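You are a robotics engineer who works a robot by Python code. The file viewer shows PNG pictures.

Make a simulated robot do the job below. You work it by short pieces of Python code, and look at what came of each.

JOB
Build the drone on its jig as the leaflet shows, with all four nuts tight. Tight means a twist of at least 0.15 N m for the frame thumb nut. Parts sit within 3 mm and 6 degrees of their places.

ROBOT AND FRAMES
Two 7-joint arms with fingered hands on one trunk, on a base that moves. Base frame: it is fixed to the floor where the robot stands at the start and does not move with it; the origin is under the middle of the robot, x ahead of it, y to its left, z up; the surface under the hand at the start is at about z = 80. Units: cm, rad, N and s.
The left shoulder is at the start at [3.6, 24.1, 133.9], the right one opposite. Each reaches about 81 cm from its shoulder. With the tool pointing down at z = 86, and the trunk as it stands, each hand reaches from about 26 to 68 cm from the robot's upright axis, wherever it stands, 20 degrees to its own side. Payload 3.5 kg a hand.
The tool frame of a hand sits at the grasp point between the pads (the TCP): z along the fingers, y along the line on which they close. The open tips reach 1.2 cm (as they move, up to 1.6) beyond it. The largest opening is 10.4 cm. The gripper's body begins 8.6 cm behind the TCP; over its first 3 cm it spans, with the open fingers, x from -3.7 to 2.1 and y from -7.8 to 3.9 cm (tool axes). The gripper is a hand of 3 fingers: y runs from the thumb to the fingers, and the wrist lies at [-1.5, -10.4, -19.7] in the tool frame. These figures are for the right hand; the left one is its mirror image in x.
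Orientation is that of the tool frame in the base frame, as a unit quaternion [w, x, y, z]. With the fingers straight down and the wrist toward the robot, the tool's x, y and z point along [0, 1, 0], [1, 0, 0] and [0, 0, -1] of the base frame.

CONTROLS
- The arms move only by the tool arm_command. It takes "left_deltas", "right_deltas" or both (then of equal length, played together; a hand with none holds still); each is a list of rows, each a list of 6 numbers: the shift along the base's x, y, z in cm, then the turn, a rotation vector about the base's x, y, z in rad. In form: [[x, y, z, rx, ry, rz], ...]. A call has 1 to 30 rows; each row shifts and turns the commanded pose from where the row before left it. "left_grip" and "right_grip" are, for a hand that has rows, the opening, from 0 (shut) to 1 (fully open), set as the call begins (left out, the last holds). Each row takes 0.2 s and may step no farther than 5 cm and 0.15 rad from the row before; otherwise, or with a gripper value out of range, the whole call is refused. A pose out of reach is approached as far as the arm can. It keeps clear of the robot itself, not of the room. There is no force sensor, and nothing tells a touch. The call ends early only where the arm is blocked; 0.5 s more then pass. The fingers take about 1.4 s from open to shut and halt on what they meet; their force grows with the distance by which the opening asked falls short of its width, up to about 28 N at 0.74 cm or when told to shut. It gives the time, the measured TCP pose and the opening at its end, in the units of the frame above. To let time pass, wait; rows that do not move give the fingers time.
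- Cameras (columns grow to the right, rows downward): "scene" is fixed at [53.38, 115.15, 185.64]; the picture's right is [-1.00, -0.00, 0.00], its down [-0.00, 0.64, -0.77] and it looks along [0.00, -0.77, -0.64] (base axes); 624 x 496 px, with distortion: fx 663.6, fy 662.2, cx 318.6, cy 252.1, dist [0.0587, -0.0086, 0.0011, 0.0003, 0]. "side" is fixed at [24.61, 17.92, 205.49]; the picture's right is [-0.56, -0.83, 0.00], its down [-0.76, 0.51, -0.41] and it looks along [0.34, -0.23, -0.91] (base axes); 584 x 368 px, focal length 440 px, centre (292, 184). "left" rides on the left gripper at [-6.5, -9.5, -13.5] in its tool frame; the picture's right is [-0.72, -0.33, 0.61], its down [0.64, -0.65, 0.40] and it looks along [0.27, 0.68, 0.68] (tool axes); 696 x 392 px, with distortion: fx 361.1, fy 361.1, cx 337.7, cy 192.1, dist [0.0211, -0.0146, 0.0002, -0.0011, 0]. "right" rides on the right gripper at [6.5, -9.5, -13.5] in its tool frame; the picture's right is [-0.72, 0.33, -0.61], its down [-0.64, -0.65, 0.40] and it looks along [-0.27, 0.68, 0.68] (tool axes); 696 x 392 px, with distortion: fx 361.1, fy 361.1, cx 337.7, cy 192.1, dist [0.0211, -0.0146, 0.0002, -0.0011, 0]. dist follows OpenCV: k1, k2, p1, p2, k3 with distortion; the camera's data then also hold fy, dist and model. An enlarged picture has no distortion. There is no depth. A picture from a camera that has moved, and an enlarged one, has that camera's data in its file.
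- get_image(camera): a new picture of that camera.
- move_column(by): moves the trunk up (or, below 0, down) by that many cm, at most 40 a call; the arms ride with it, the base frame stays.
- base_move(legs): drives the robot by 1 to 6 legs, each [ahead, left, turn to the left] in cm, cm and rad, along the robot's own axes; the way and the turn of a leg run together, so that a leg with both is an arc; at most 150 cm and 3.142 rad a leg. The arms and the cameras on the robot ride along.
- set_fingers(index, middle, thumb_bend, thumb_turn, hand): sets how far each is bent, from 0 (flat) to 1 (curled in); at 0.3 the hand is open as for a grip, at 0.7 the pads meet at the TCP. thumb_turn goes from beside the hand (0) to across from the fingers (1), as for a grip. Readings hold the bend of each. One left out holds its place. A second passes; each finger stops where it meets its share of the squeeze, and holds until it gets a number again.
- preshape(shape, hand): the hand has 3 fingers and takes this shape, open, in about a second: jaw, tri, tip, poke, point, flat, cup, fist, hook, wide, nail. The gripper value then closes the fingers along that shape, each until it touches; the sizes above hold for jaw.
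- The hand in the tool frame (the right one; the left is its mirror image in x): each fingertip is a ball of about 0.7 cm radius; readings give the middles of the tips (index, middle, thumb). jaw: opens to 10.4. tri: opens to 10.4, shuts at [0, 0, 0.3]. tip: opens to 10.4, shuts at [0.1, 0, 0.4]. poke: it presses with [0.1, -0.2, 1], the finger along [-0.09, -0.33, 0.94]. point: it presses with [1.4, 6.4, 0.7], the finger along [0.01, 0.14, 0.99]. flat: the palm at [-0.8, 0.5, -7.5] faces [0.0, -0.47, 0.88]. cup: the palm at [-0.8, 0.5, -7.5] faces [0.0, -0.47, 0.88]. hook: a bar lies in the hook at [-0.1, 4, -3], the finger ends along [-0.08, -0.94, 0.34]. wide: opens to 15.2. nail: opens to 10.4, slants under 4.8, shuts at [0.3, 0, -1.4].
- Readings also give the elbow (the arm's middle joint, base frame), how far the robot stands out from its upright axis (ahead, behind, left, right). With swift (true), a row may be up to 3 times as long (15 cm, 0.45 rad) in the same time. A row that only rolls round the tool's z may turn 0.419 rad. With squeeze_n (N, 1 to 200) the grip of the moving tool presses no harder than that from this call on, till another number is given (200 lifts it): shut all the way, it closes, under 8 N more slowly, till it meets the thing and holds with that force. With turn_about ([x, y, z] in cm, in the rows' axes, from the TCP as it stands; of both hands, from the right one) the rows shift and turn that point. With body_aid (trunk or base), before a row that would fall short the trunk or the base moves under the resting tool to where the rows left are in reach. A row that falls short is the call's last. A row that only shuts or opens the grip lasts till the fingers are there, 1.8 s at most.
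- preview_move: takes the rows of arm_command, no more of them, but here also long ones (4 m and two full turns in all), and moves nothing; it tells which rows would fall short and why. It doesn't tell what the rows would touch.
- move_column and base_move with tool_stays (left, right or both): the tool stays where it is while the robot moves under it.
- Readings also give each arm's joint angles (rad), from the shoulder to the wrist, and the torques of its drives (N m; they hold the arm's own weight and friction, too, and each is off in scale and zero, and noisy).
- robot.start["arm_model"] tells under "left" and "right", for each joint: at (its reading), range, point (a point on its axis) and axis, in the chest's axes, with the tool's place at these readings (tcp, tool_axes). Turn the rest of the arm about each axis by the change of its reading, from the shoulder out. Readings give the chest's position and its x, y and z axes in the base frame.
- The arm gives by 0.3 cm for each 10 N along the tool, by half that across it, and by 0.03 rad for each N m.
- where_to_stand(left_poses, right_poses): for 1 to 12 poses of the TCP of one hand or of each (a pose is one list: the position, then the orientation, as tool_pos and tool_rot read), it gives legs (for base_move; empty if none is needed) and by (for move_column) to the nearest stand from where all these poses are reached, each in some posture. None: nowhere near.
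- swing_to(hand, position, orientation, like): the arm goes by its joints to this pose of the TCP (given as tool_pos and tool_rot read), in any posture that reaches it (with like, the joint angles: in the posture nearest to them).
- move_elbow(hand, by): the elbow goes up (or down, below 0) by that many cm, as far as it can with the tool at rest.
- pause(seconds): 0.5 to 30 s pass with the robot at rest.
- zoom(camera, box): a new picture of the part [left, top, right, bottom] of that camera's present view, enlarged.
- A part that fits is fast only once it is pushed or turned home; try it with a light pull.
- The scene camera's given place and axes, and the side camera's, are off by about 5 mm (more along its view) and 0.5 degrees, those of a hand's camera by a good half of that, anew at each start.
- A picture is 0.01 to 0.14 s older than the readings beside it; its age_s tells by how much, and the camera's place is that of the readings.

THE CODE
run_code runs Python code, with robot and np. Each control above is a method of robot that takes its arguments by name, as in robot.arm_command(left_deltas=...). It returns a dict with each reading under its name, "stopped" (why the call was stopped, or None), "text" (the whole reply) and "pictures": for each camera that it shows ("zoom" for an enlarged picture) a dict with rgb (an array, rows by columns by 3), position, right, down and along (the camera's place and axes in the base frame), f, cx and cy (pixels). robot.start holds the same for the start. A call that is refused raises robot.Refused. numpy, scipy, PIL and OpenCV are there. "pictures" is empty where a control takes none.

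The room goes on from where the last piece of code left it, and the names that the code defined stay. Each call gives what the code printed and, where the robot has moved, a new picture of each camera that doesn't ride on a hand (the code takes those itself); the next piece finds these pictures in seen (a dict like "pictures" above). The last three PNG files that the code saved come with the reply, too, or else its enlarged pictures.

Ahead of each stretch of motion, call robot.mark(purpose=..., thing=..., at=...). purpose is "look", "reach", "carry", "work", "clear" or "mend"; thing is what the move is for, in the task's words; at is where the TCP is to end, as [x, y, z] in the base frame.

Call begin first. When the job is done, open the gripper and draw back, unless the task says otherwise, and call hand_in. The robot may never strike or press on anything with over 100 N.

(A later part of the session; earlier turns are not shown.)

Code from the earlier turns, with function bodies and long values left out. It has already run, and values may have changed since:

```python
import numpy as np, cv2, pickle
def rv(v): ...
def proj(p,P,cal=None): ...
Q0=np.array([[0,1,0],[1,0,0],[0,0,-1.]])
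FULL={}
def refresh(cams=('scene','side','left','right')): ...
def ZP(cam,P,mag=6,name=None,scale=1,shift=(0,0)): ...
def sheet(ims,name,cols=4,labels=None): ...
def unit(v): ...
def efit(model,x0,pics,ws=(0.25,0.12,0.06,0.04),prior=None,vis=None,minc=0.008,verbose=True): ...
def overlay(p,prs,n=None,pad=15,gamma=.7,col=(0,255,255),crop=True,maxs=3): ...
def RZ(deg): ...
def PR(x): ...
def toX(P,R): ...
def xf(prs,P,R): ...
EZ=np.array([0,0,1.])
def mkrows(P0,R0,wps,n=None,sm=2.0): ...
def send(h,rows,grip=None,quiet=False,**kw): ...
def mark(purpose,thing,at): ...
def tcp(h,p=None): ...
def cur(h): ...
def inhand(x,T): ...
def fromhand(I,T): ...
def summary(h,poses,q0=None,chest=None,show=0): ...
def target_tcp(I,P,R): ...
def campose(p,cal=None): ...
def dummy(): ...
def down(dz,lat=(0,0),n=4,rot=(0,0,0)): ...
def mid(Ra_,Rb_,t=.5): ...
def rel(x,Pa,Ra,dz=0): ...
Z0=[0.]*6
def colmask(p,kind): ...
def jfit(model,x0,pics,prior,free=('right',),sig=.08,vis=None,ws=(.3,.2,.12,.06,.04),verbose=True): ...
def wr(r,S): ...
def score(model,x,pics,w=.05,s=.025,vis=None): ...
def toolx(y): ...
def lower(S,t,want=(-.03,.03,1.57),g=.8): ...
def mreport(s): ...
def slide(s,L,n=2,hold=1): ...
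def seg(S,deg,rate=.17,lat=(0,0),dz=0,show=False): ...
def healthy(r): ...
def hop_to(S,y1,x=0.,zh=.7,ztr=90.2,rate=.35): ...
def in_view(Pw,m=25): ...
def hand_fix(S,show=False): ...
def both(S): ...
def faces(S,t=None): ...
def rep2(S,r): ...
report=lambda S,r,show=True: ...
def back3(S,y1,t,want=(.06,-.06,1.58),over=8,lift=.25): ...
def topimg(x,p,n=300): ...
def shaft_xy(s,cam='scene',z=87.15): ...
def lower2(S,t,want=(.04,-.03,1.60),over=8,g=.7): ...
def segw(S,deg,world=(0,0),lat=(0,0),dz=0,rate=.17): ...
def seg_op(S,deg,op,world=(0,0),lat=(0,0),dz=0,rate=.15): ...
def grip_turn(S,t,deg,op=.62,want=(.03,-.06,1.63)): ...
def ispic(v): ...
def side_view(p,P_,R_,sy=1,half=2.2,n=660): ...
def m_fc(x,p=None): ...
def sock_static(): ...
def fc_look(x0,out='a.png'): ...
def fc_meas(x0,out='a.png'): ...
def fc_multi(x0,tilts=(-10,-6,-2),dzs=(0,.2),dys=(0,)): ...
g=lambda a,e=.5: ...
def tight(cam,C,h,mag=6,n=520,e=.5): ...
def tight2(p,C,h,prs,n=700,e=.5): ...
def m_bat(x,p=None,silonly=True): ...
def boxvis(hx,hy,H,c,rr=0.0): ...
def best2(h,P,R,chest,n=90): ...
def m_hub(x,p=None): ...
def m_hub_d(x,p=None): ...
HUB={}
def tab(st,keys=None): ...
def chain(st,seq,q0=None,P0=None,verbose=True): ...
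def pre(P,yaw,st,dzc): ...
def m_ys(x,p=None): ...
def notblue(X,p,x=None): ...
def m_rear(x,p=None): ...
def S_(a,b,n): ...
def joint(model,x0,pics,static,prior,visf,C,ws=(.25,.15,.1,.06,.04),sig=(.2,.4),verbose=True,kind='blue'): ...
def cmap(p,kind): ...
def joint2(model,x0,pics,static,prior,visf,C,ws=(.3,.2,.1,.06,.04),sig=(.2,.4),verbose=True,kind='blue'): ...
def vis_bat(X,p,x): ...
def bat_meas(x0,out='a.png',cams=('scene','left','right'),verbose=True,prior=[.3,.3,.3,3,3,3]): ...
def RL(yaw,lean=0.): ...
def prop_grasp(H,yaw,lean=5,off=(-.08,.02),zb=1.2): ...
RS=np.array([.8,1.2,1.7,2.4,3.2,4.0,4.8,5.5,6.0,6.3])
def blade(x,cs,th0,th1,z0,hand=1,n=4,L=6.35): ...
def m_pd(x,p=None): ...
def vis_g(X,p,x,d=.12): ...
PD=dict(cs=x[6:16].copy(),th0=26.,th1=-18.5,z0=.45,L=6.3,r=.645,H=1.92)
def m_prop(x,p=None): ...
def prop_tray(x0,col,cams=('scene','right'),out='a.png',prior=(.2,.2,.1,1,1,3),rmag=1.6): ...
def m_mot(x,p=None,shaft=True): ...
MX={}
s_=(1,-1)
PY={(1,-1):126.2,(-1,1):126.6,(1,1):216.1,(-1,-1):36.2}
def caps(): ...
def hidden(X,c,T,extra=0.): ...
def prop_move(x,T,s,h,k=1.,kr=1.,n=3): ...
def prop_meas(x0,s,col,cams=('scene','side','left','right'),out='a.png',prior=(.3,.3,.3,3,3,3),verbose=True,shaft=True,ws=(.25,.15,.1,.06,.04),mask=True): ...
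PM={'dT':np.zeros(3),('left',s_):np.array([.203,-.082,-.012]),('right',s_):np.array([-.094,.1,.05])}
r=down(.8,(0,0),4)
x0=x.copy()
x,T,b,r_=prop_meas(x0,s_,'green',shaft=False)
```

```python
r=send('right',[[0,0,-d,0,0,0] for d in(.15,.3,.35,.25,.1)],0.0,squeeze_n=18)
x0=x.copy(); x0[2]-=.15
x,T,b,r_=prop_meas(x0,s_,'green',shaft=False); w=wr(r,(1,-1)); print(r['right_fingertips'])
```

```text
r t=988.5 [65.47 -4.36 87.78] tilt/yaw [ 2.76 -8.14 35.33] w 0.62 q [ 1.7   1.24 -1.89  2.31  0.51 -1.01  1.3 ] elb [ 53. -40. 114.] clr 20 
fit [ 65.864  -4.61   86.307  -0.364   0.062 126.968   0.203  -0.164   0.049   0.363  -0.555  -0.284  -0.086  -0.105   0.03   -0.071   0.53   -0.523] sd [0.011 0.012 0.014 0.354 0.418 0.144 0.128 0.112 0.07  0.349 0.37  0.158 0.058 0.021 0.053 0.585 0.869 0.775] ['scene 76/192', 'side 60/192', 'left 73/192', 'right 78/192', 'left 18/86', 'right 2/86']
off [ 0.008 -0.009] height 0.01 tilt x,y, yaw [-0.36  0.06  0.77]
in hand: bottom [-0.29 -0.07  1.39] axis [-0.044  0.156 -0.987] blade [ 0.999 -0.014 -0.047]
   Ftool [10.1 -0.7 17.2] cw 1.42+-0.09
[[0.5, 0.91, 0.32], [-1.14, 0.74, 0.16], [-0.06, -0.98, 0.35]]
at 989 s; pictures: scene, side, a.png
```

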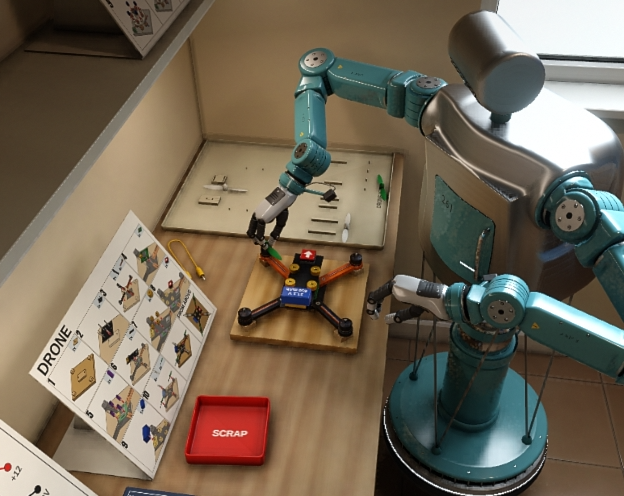

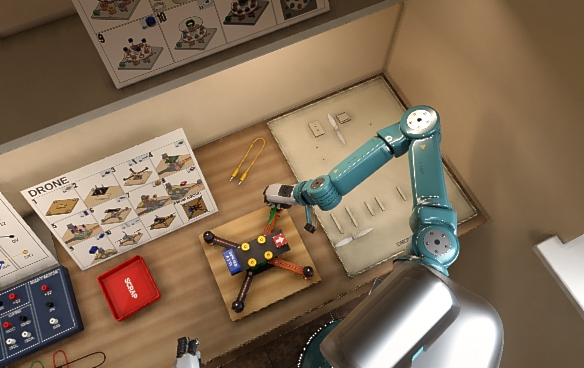

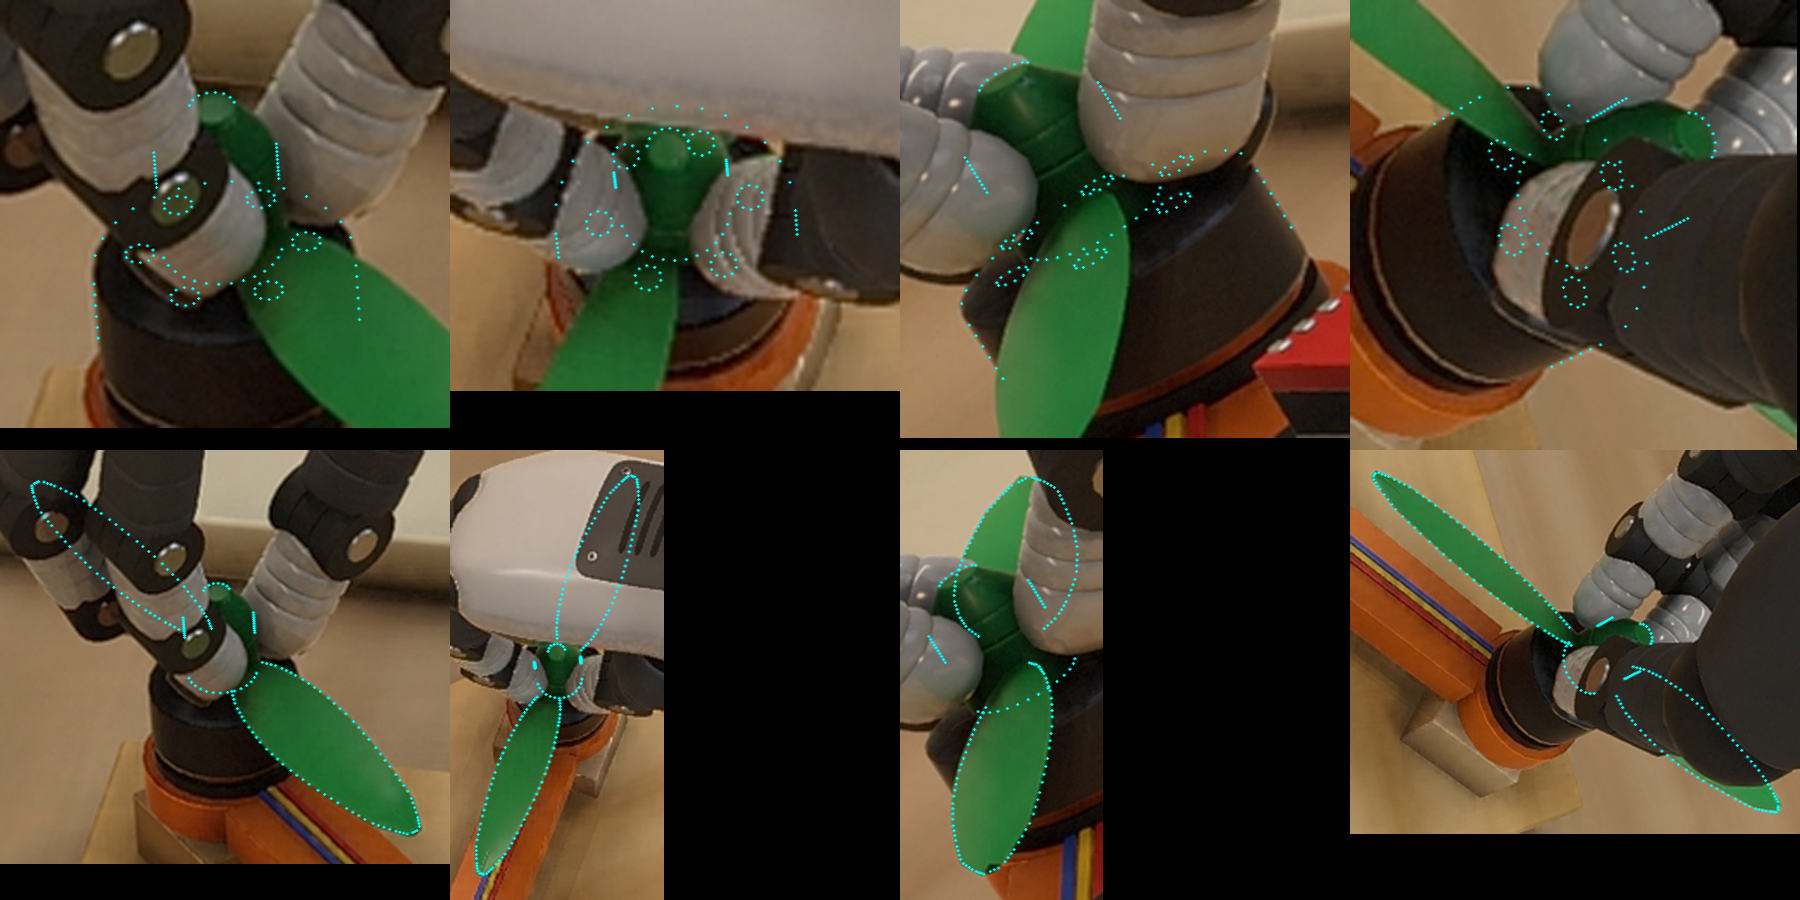

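```python
mark('clear','green propeller',[65.5,-4.5,92])
r=send('right',[[0,0,.5,0,0,0],[0,0,.3,0,0,0],[0,0,.1,0,0,0],[0,0,.7,0,0,0],[0,0,1.6,0,0,0],[0,0,1.3,0,0,0]],0.21)
x,T,b,r_=prop_meas(np.r_[MX[s_][:3],0,0,PY[s_]],s_,'green',cams=('scene','side','left'),shaft=False)
```

```text
r t=990.1 [65.37 -4.47 91.32] tilt/yaw [ 2.4  -7.32 35.07] w 2.31 q [ 1.78  1.26 -1.83  2.35  0.68 -1.07  1.22] elb [ 53. -40. 114.] clr 20 
fit [ 65.843  -4.593  86.324  -0.225  -0.243 126.883   0.046   0.05   -0.002   0.245  -0.555  -0.078] sd [0.009 0.01  0.01  0.282 0.383 0.114 0.159 0.141 0.086 0.255 0.331 0.14 ] ['scene 83/192', 'side 63/192', 'left 105/192', 'left 26/86']
off [-0.014  0.008] height 0.02 tilt x,y, yaw [-0.22 -0.24  0.68]
at 990 s; pictures: scene, side, a.png
```

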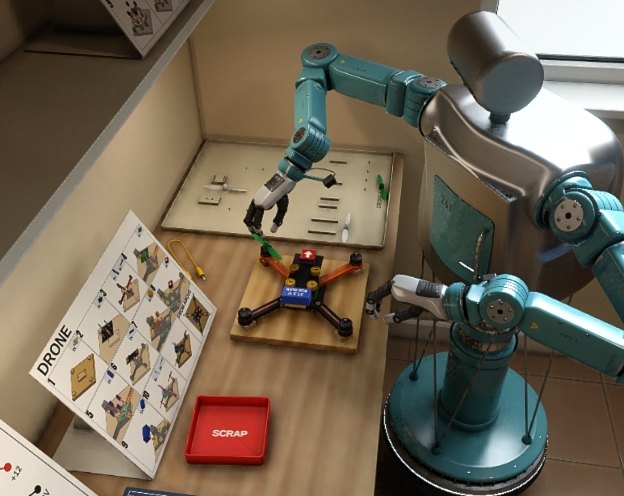

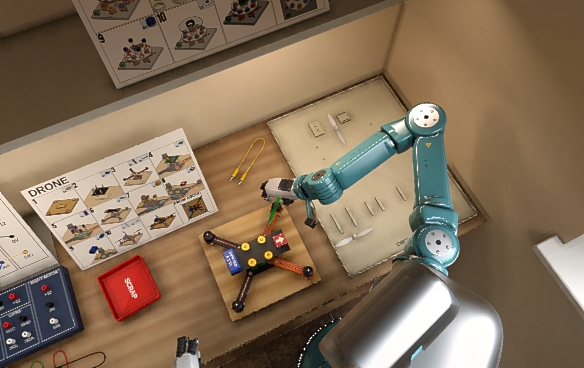

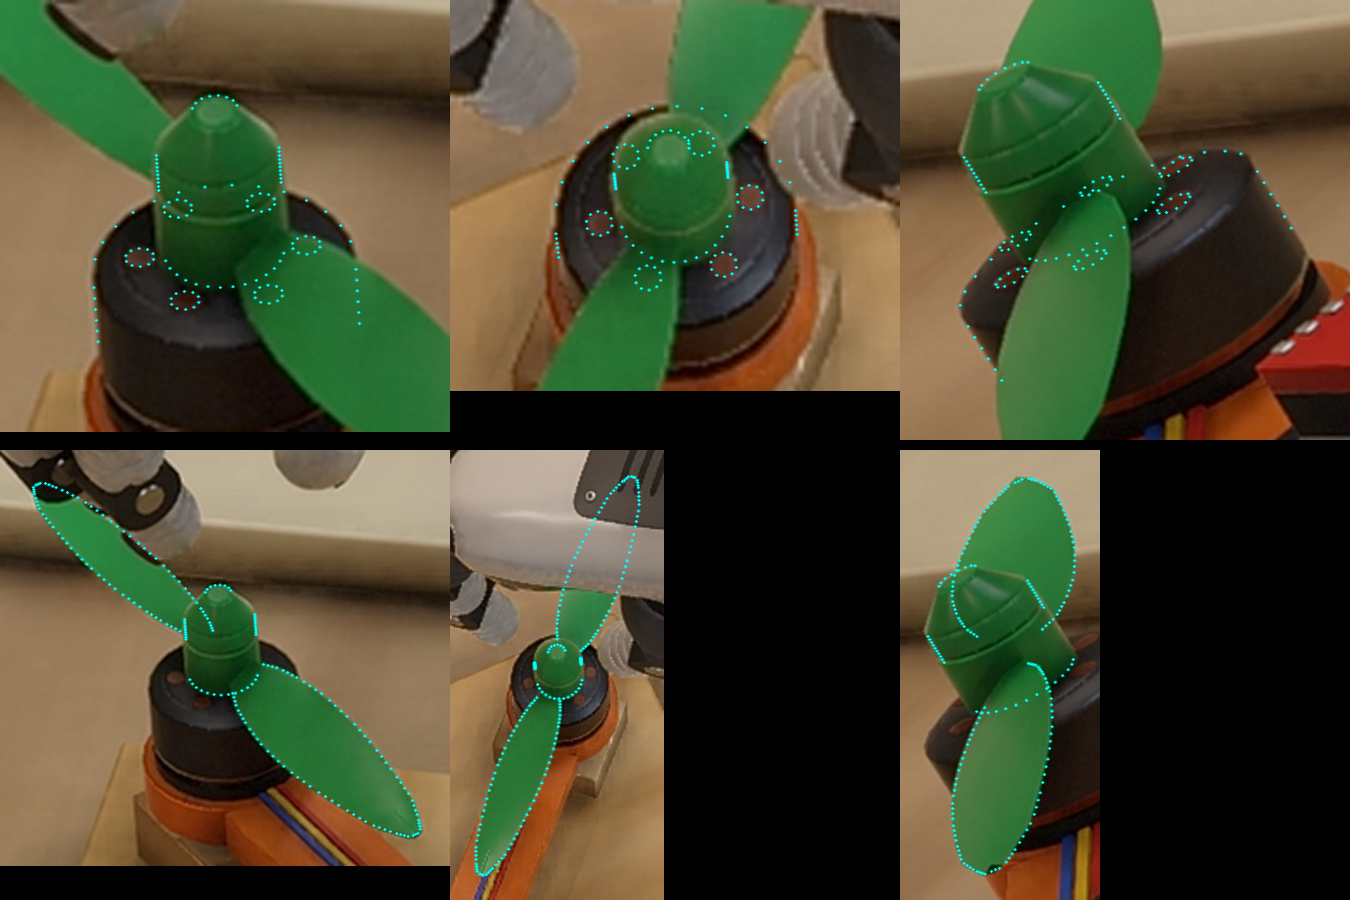

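```python
_cmap0=cmap; _colmask0=colmask
def cmap(p,kind):
    if kind!='white': return _cmap0(p,kind)
    q={k:v_ for k,v_ in p.items() if not k.startswith('_')}; q['part']=1; q['orig']=p; return q
def colmask(p,kind):
    if kind!='white': return _colmask0(p,kind)
    if '_mw' not in p:
        a=cv2.GaussianBlur(p['rgb'].astype(np.float32),(0,0),1.2)+4; p['_mw']=(a[...,2]>.78*a[...,0])&(a[...,2]>85)
    return p['_mw']
def vis_w(X,p,x):
    """not behind the hub, and no hub point behind a blade"""
    P_,R_=PR(x[:6]); L=(X-P_)@R_; c=(campose(p)[1]-P_)@R_; D=unit(c-L); ok=np.ones(len(X),bool); isb=np.hypot(L[:,0],L[:,1])>.75
    for t in np.linspace(.05,3.5,40):
        Q=L+D*t; rr=np.interp(Q[:,2],[0,1.4,1.92],[.68,.68,.28]); ok&=~(isb&(np.hypot(Q[:,0],Q[:,1])<rr)&(Q[:,2]>0)&(Q[:,2]<1.95))
    t=(PD['z0']-L[:,2])/D[:,2]; Q=L+D*t[:,None]; ok&=~(~isb&(t>0)&(np.abs(Q[:,0])>.6)&(np.abs(Q[:,1])<np.interp(np.abs(Q[:,0]),RS,PD['cs'])/2+.08))
    return ok
PDg=dict(PD); PDw=dict(PD); PDw.update(cs=PD['cs']+.05,r=.68,H=1.95,L=6.33)
PD=PDw; m_prop.hand=-1
refresh(('scene','side')); pics=[ZP(c,np.r_[HUB['w1'][:2],80.8],6) for c in('scene','side')]
def m_pdw(x,p=None):
    P,R=PR(x[:6]); return xf([('cyl',(0,0,.85),(0,0,1.38),x[20],10),('near',(0,0,.02),EZ,x[20]-.005,14),('far',(0,0,x[21]),EZ,.24,8)]+blade(x,x[6:16],x[16],x[17],x[18],-1,4,x[19]),P,R)
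x=efit(m_pdw,np.r_[HUB['w1'][:2],80.3,0,0,169.6,PD['cs'],26,-18.5,.45,6.33,.68,1.95],pics,ws=(.2,.12,.06,.04),prior=[.2,.2,.03,.2,.2,2]+[.05]*10+[1,1,.03,.05,.02,.03],vis=vis_w)
PD.update(cs=x[6:16].copy(),L=x[19],r=x[20],H=x[21]); xw=x[:6]
sheet([overlay(p,m_prop(xw,p),(800,600),pad=30) for p in pics],'a.png',2)
Pg,Rg=prop_grasp(np.r_[xw[:2],80.3],xw[5]-90,2,(-.08,.03),1.22); T=cur('right'); Ph=Pg+[0,0,3.2]; print(Pg)
rows,poses=mkrows(T[0],T[1],[(T[0]+[3,-7,1.2],mid(T[1],Rg,.2)),(Ph+[-2,4,3.5],mid(T[1],Rg,.92)),(Ph,Rg,2.5)],None,2.0); s=summary('right',poses+[(Pg,Rg)]); print(len(rows))
print(robot.preview_move(right_deltas=rows+[[0,0,-3.2,0,0,0]])['text'][:300])
Pp,Rp=prop_grasp(MX[(1,1)][:3],126.1,2); rows2,poses2=mkrows(Pg,Rg,[(Pg+[0,0,5],Rg),(Pg+[-2,9,11],mid(Rg,Rp,.15)),(Pp+[1,-5,5],mid(Rg,Rp,.95)),(Pp,Rp)],None,2.0); s2=summary('right',poses2,s[-1,:7])
```

```text
fit [ 79.396 -36.929  80.275  -0.093   0.073 169.494   0.758   1.097   1.326   1.491   1.509   1.39    1.165   0.955   0.58    0.263  26.118 -17.614   0.482
   6.369   0.683   1.946] sd [0.008 0.008 0.017 0.37  0.119 0.092 0.043 0.033 0.031 0.032 0.028 0.029 0.03  0.033 0.031 0.04  0.834 1.657 0.017 0.019 0.008 0.025] ['scene 184/192', 'side 179/192']
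[ 79.31  -36.956  81.869]
minElbZ 109 roomElb 11.4 roomWr 15.2 chest 22.9 jm [1.1 0.9 0.6 0.2 0.  0.6 1.1] err 0.000 maxstep 0.44 end [ 1.43  1.11 -1.93  0.34  2.82 -1.41 -1.91] [ 54. -37. 109.]
12
every row is in reach
right fingertips at the last pose, as now bent (base frame): [[79.3, -35.0, 81.8], [80.9, -35.3, 81.8], [79.2, -38.7, 81.8]]
minElbZ 110 roomElb 17.2 roomWr 15.3 chest 24.3 jm [1.  0.7 0.6 0.4 0.1 0.6 1.1] err 0.000 maxstep 0.20 end [ 1.71  0.28 -1.88  0.74  2.49 -1.2  -1.49] [ 58. -12. 113.]
at 990 s; pictures: scene, side, a.png
```

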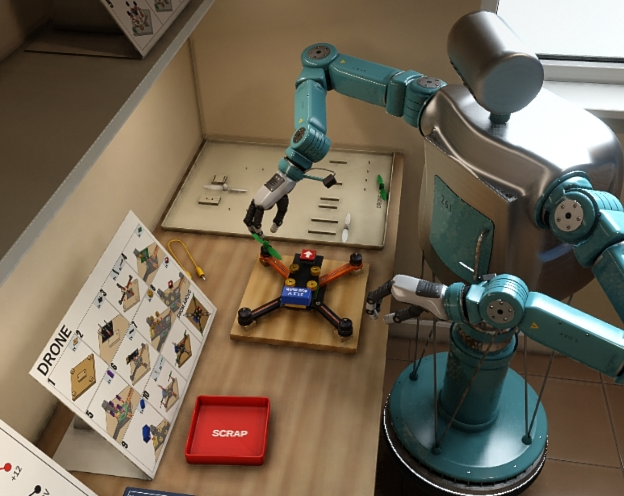

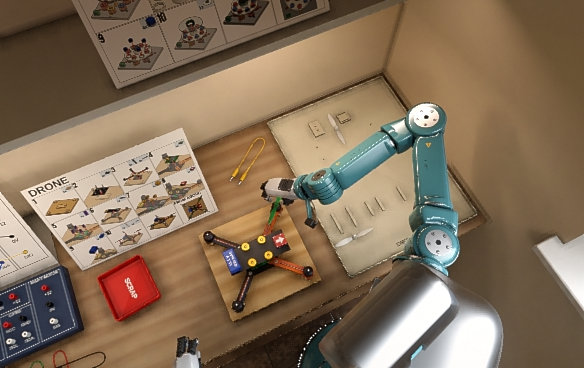

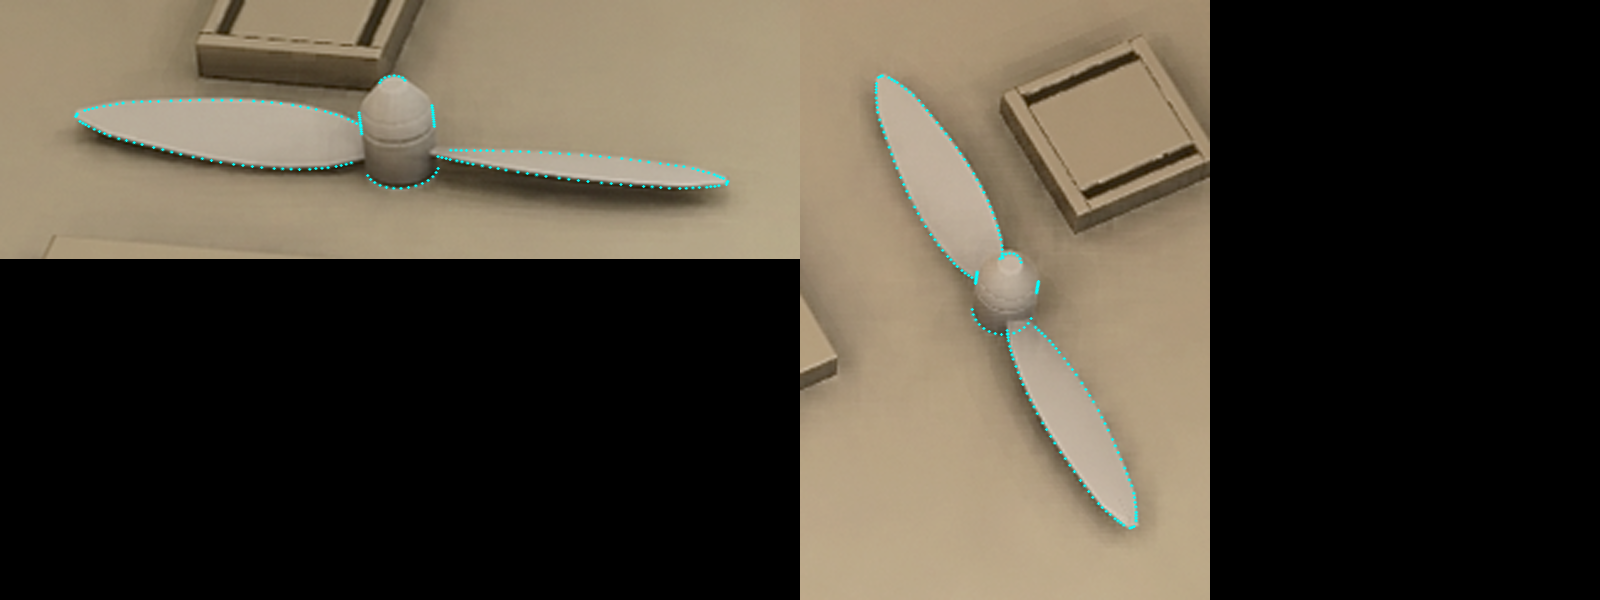

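```python
for yaw,lean in((79.5,-3),(74,0),(71.5,0),(71.5,-2),(68,0)):
    Pg,Rg=prop_grasp(np.r_[xw[:2],80.3],yaw,lean,(-.08,.03),1.22); Ph=Pg+[0,0,3.2]
    rows,poses=mkrows(T[0],T[1],[(T[0]+[3,-7,1.2],mid(T[1],Rg,.2)),(Ph+[-2,4,3.5],mid(T[1],Rg,.92)),(Ph,Rg,2.5)],14,2.0); print(yaw,lean,end=' '); s=summary('right',poses+[(Pg,Rg)])
dummy()
```

```text
79.5 -3 minElbZ 111 roomElb 11.8 roomWr 16.1 chest 22.8 jm [1.1 0.9 0.6 0.2 0.2 0.7 1.2] err 0.000 maxstep 0.34 end [ 1.51  1.18 -1.91  0.54  2.64 -1.29 -1.8 ] [ 54. -38. 111.]
74 0 minElbZ 111 roomElb 11.4 roomWr 15.6 chest 22.8 jm [1.1 0.9 0.6 0.2 0.1 0.8 1.2] err 0.000 maxstep 0.33 end [ 1.52  1.24 -1.95  0.63  2.72 -1.21 -1.76] [ 53. -40. 111.]
71.5 0 minElbZ 112 roomElb 11.3 roomWr 15.6 chest 22.8 jm [1.1 0.9 0.6 0.2 0.2 0.8 1.3] err 0.000 maxstep 0.32 end [ 1.54  1.27 -1.96  0.69  2.71 -1.16 -1.71] [ 52. -40. 112.]
71.5 -2 minElbZ 112 roomElb 11.5 roomWr 15.9 chest 22.8 jm [1.1 0.9 0.6 0.2 0.2 0.8 1.3] err 0.000 maxstep 0.31 end [ 1.55  1.27 -1.94  0.72  2.64 -1.14 -1.66] [ 52. -40. 112.]
68 0 minElbZ 112 roomElb 11.2 roomWr 15.6 chest 22.8 jm [1.1 0.9 0.6 0.2 0.2 0.9 1.4] err 0.000 maxstep 0.31 end [ 1.57  1.31 -1.97  0.77  2.69 -1.09 -1.64] [ 52. -41. 112.]
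at 990 s; pictures: z.png
```

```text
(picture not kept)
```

```python
YW,LW=75,-1.5
Pg,Rg=prop_grasp(np.r_[xw[:2],80.3],YW,LW,(-.08,.03),1.22); Ph=Pg+[0,0,3.2]
rows,poses=mkrows(T[0],T[1],[(T[0]+[3,-7,1.2],mid(T[1],Rg,.2)),(Ph+[-2,4,3.5],mid(T[1],Rg,.92)),(Ph,Rg,2.5)],14,2.0)
mark('reach','white propeller',[float(v) for v in Pg])
r=send('right',rows,squeeze_n=10); print(r['stopped'],r['right_fingertips'])
def prop_tray(x0,col,cams=('scene','side','right'),out='a.png',prior=(.2,.2,.1,1,1,3),rmag=1.6):
    refresh(cams); T=tcp('right',FULL['right']); pics=[ZP(c,x0[:3]+[0,0,.5],rmag if c=='right' else 6) for c in cams]; vf=vis_g if col=='green' else vis_w
    vis=lambda X,p,x: vf(X,p,x)&~hidden(X,campose(p)[1],T)
    x,xs=jfit(m_prop,x0,[cmap(p,col) for p in pics],list(prior),sig=.2,vis=vis,ws=(.35,.2,.12,.06,.04))
    P_,R_=PR(xs[-1]); I=inhand(xs[-1],T); print('hub at 1.2 in tool',(T[1].T@(P_+R_@[0,0,1.2]-T[0])).round(2),'bottom',I[0].round(2),'axis',I[1][:,2].round(3),'blade',I[1][:,0].round(3),'tcp',T[0].round(2))
    if out: sheet([overlay(p,m_prop(xx,p),(620,560),pad=40) for p,xx in zip(pics,xs)],out,3)
    return x,xs,T,I
x,xs,T,I=prop_tray(xw,'white')
```

```text
r t=993.2 [ 79.39 -36.83  85.32] tilt/yaw [-1.59  0.21 74.94] w 2.3 q [ 1.66  1.29 -1.93  0.73  2.55 -1.24 -1.65] elb [ 52. -41. 113.] clr 19 
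None [[0.64, 1.8, 0.39], [-1.17, 1.76, 0.4], [-0.05, -1.76, 0.23]]
fit [ 79.393 -36.925  80.307   0.126  -0.016 169.53    0.003   0.058  -0.118] sd [0.009 0.01  0.009 0.38  0.11  0.08  0.025 0.025 0.056] ['scene 174/192', 'side 113/192', 'right 108/192']
hub at 1.2 in tool [0.02 0.23 3.87] bottom [0.02 0.27 5.07] axis [-0.002 -0.03  -1.   ] blade [ 0.997 -0.081 -0.   ] tcp [ 79.38 -36.99  85.27]
at 993 s; pictures: scene, side, a.png
```

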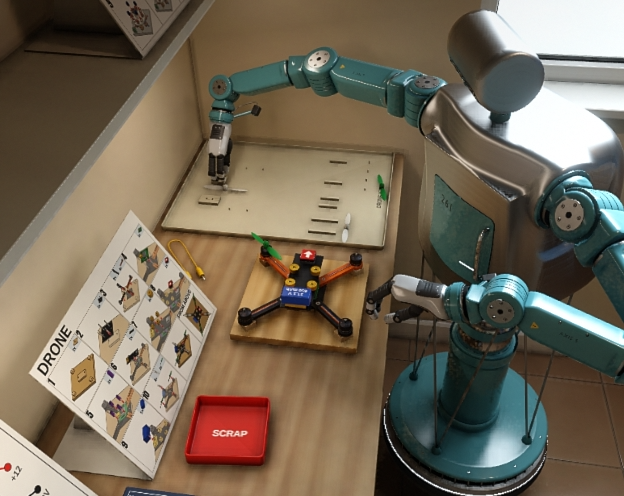

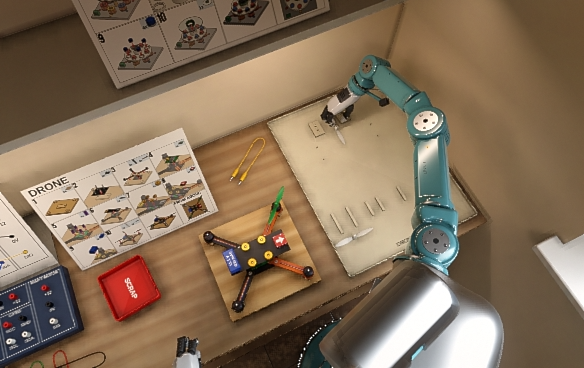

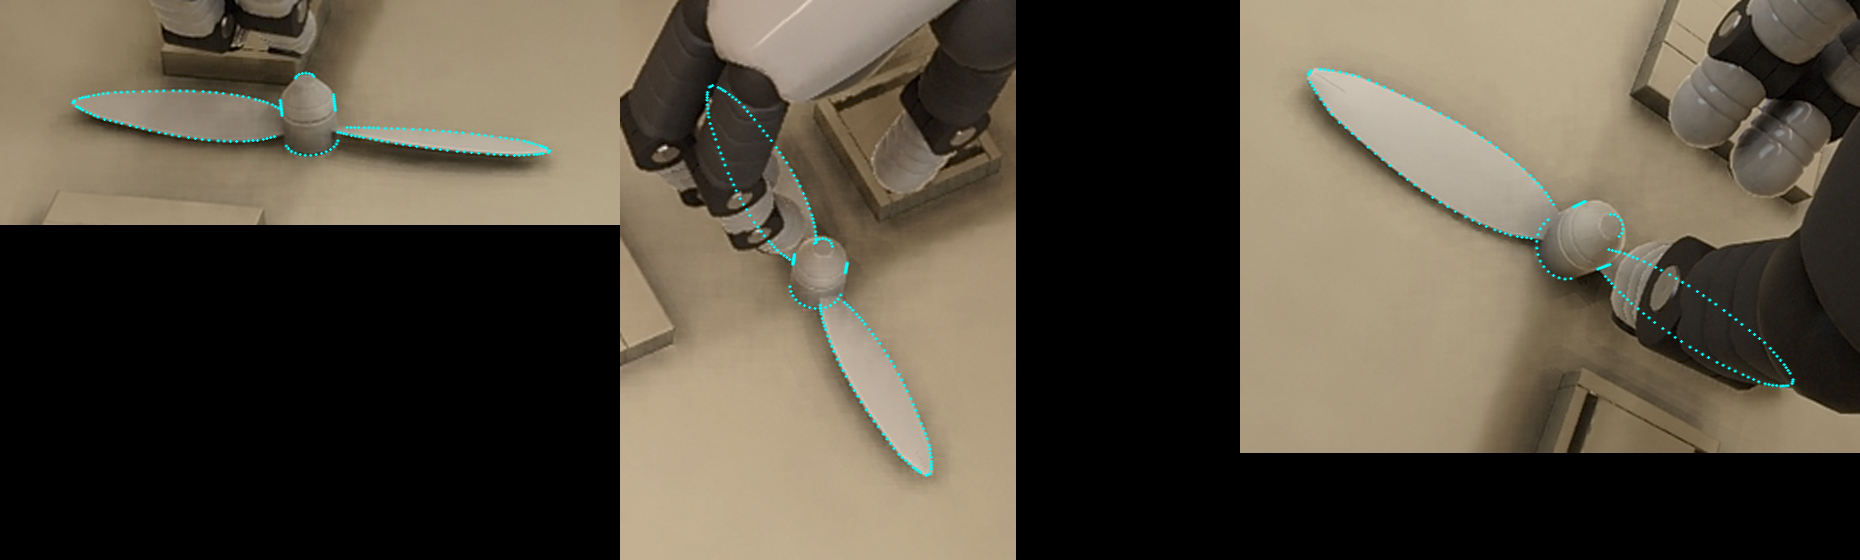

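View /workdir/runs/start0/a.png

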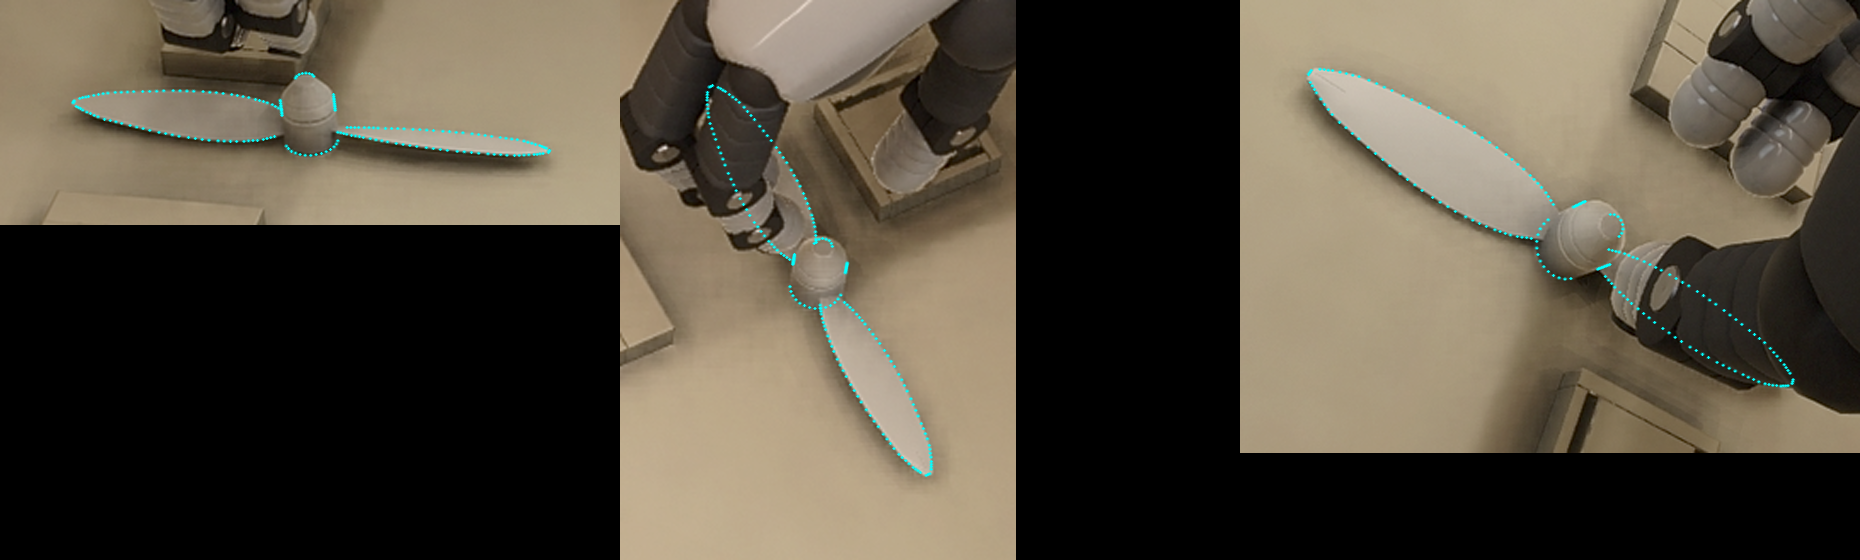

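```python
xr=xs[-1]; Pg,Rg=prop_grasp(xr[:3],YW,LW,(-.14,.05),1.2); d=Pg-T[0]; print(d)
r=down(-d[2]-.1,d[:2]*.8,5)
x,xs,T,I=prop_tray(xw,'white')
```

```text
[-0.125  0.125 -3.526]
r t=994.6 [ 79.48 -36.8   81.86] tilt/yaw [-1.7   0.23 74.83] w 2.3 q [ 1.44  1.23 -1.77  0.63  2.57 -1.22 -1.71] elb [ 53. -39. 111.] clr 21 
fit [ 79.397 -36.92   80.309   0.334  -0.107 169.606  -0.122  -0.002  -0.108] sd [0.011 0.011 0.01  0.398 0.111 0.08  0.024 0.024 0.043] ['scene 114/192', 'side 115/192', 'right 106/192']
hub at 1.2 in tool [0.01 0.01 0.35] bottom [0.01 0.05 1.55] axis [-0.004 -0.035 -0.999] blade [ 0.997 -0.083 -0.001] tcp [ 79.28 -36.93  81.76]
at 995 s; pictures: scene, side, a.png
```

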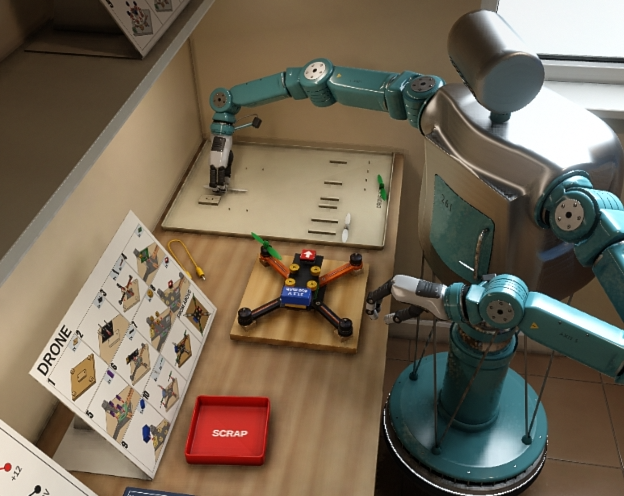

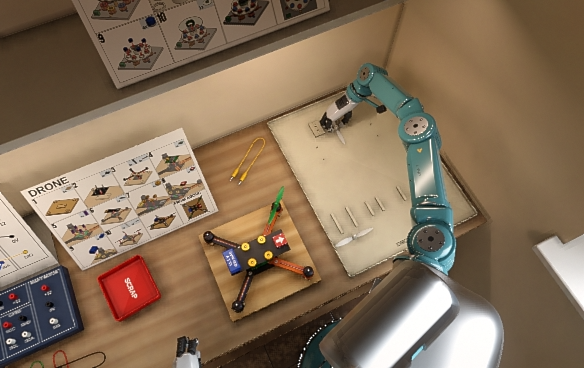

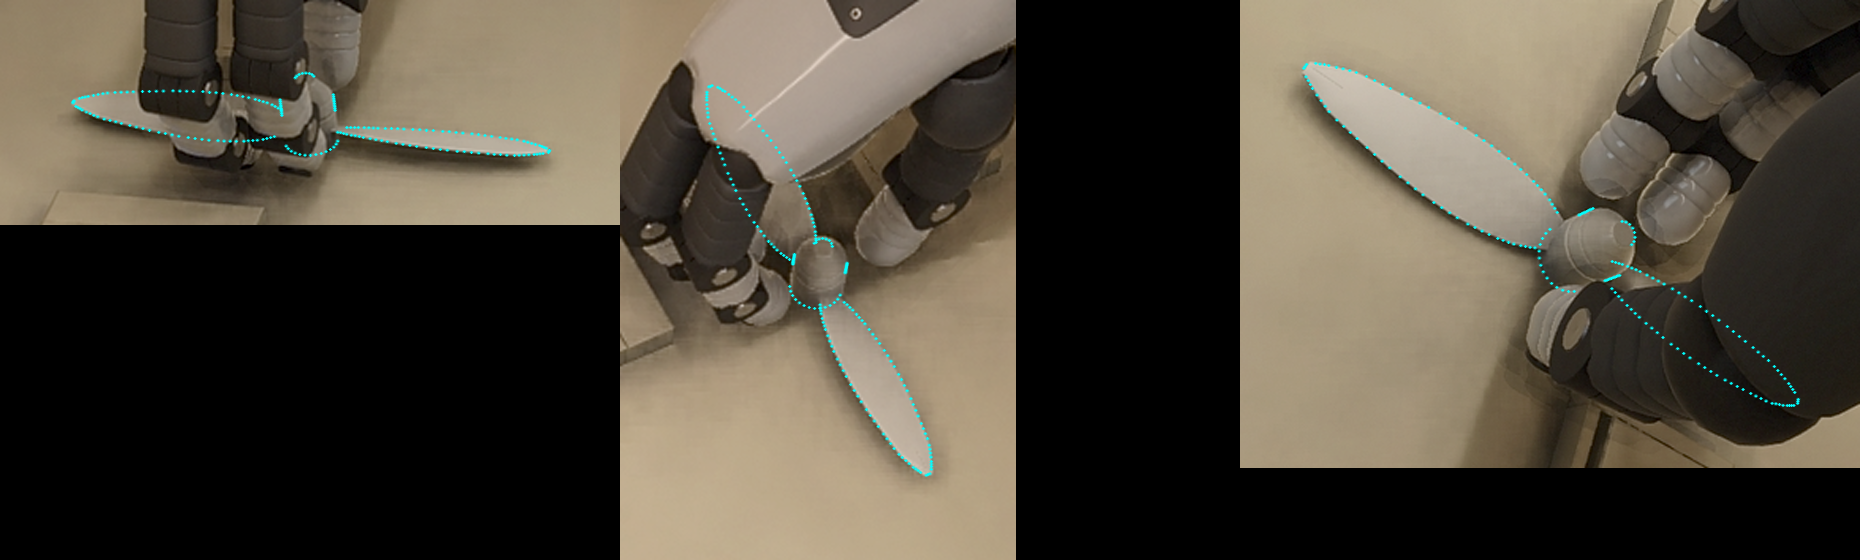

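```python
d=.11*toolx(YW)
r=send('right',[[float(d[0]),float(d[1]),0,0,0,0]]+[Z0]*3,0.0,squeeze_n=10); print(r['right_fingertips'],r['right_width'])
x,xs,T,I=prop_tray(xw,'white',prior=(.2,.2,.1,3,3,5))
```

```text
r t=995.9 [ 79.22 -36.82  81.95] tilt/yaw [-1.7   0.23 74.83] w 0.81 q [ 1.45  1.24 -1.77  0.64  2.57 -1.22 -1.71] elb [ 53. -40. 111.] clr 20 
[[0.62, 1.29, 0.36], [-1.14, 0.89, 0.23], [0.04, -1.06, 0.22]] 0.81
fit [ 79.434 -36.828  80.346  -2.809   1.696 168.09    0.069  -0.076  -0.014] sd [0.013 0.012 0.01  0.438 0.129 0.097 0.029 0.029 0.052] ['scene 107/192', 'side 89/192', 'right 83/192']
hub at 1.2 in tool [-0.13  0.25  0.33] bottom [-0.1   0.22  1.53] axis [-0.019  0.026 -0.999] blade [ 0.998 -0.058 -0.02 ] tcp [ 79.35 -37.05  81.87]
at 996 s; pictures: scene, side, a.png
```

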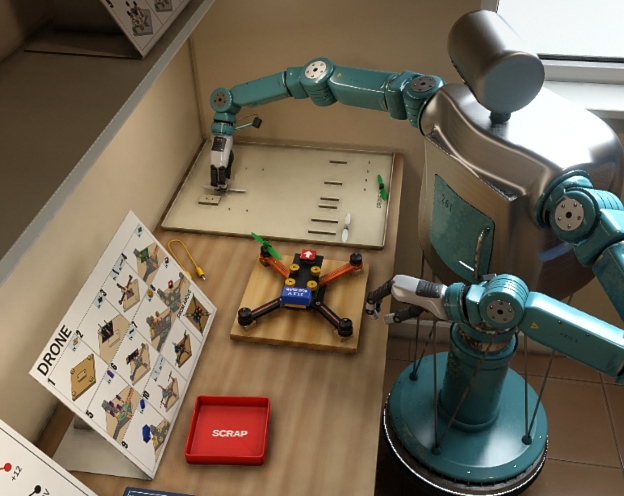

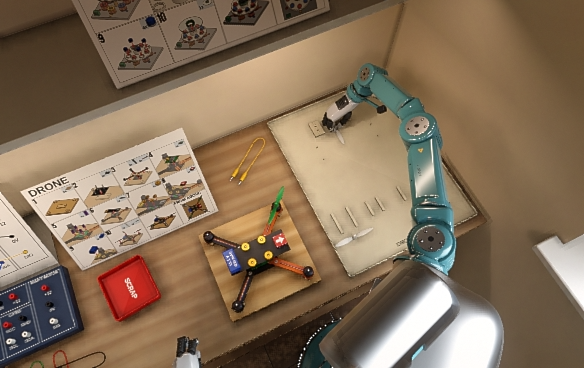

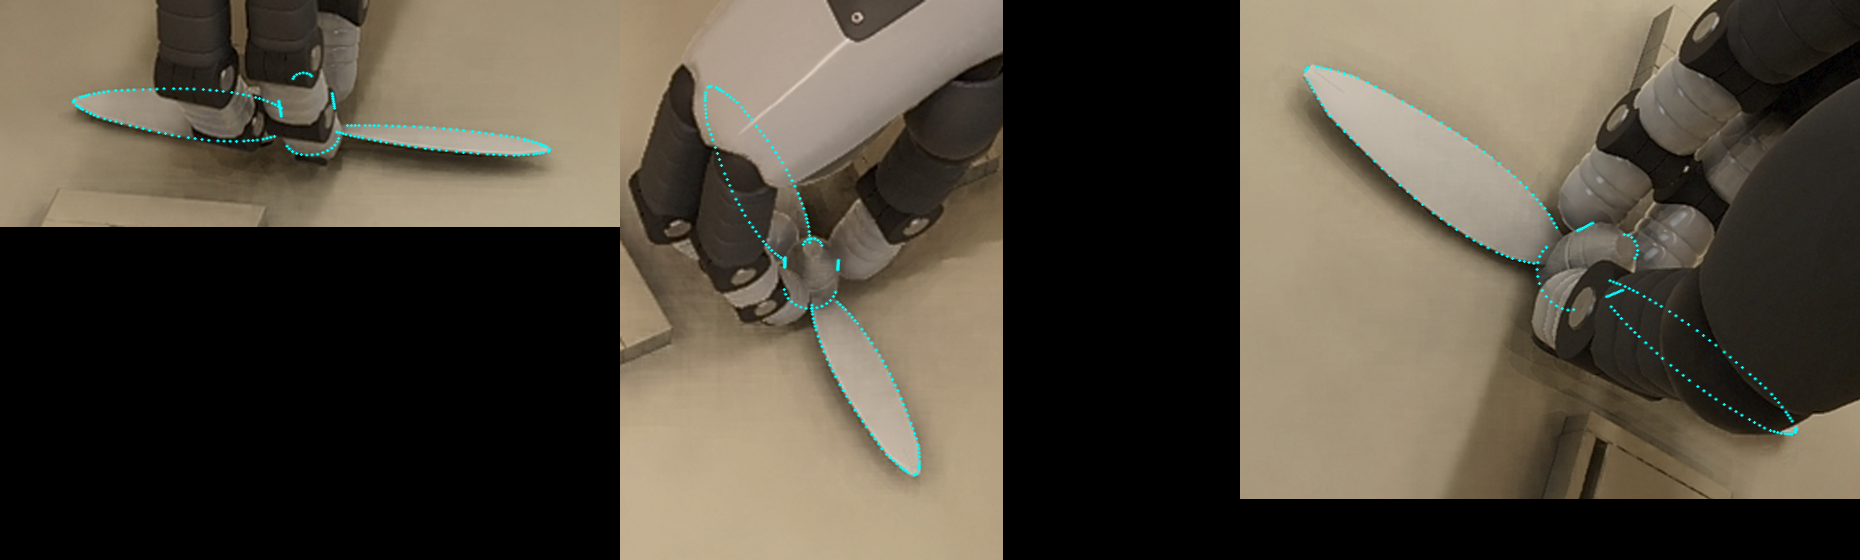

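```python
IP=I; s_=(1,1)
Ph,Rh=target_tcp(IP,MX[s_][:3]+[0,0,2.0],RZ(PY[s_])); T=cur('right'); print(Ph,toX(Ph,Rh@Q0.T)[3:])
A=T[0]+[0,0,1.5]
rows,poses=mkrows(A,T[1],[(A+[0,0,2.5],T[1]),(A+[-2,9,9.5],mid(T[1],Rh,.15)),(Ph+[1,-5,3.2],mid(T[1],Rh,.95)),(Ph,Rh,2.5)],None,2.0)
rows=[[0,0,.3,0,0,0],[0,0,.55,0,0,0],[0,0,.65,0,0,0]]+rows; s=summary('right',poses); print(len(rows))
t=robot.preview_move(right_deltas=rows)['text']; print(t[:200]); assert t.startswith('every')
mark('carry','white propeller',[float(v) for v in Ph-[0,0,2]])
r=send('right',rows); print(r['right_fingertips'],r['stopped'])
PM['dT']=np.zeros(3); PM[('left',s_)]=np.array([-.1,.1,.05])
x,T,b,r_=prop_meas(fromhand(IP,cur('right')),s_,'white',prior=(.3,.3,.3,4,4,4))
```

```text
[69.181 16.077 89.82 ] [  1.834  -0.102 122.781]
minElbZ 112 roomElb 16.5 roomWr 16.5 chest 25.5 jm [1.1 0.8 0.8 0.7 0.4 0.8 1.3] err 0.000 maxstep 0.17 end [ 1.69  0.36 -1.69  0.88  2.27 -1.18 -1.33] [ 59. -14. 113.]
21
every row is in reach
right fingertips at the last pose, as now bent (base frame): [[68.0, 17.1, 89.5], [69.6, 17.8, 89.6], [69.7, 15.5, 89.5]]
r t=1000.8 [69.13 16.71 89.86] tilt/yaw [  1.53   0.09 122.77] w 0.65 q [ 1.66  0.34 -1.63  0.85  2.21 -1.21 -1.31] elb [ 59. -14. 113.] clr 27 
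[[0.56, 1.15, 0.44], [-1.14, 0.89, 0.23], [0.04, -1.06, 0.22]] None
fit [  69.081   16.661   88.233   -0.654   -0.354 -143.011    0.122    0.058    0.001   -0.234   -0.425    0.166    0.001    0.162   -0.062    0.151    0.254
   -0.326] sd [0.01  0.009 0.011 0.3   0.266 0.135 0.153 0.053 0.075 0.227 0.221 0.327 0.006 0.035 0.046 0.377 0.306 0.34 ] ['scene 104/192', 'side 81/192', 'left 104/192', 'right 81/192', 'left 62/102', 'right 58/102']
off [-0.071  0.293] height 1.93 tilt x,y, yaw [-0.65 -0.35  0.89]
in hand: bottom [-0.15  0.2   1.59] axis [-0.017  0.033 -0.999] blade [ 0.998 -0.066 -0.019]
at 1001 s; pictures: scene, side, a.png
```

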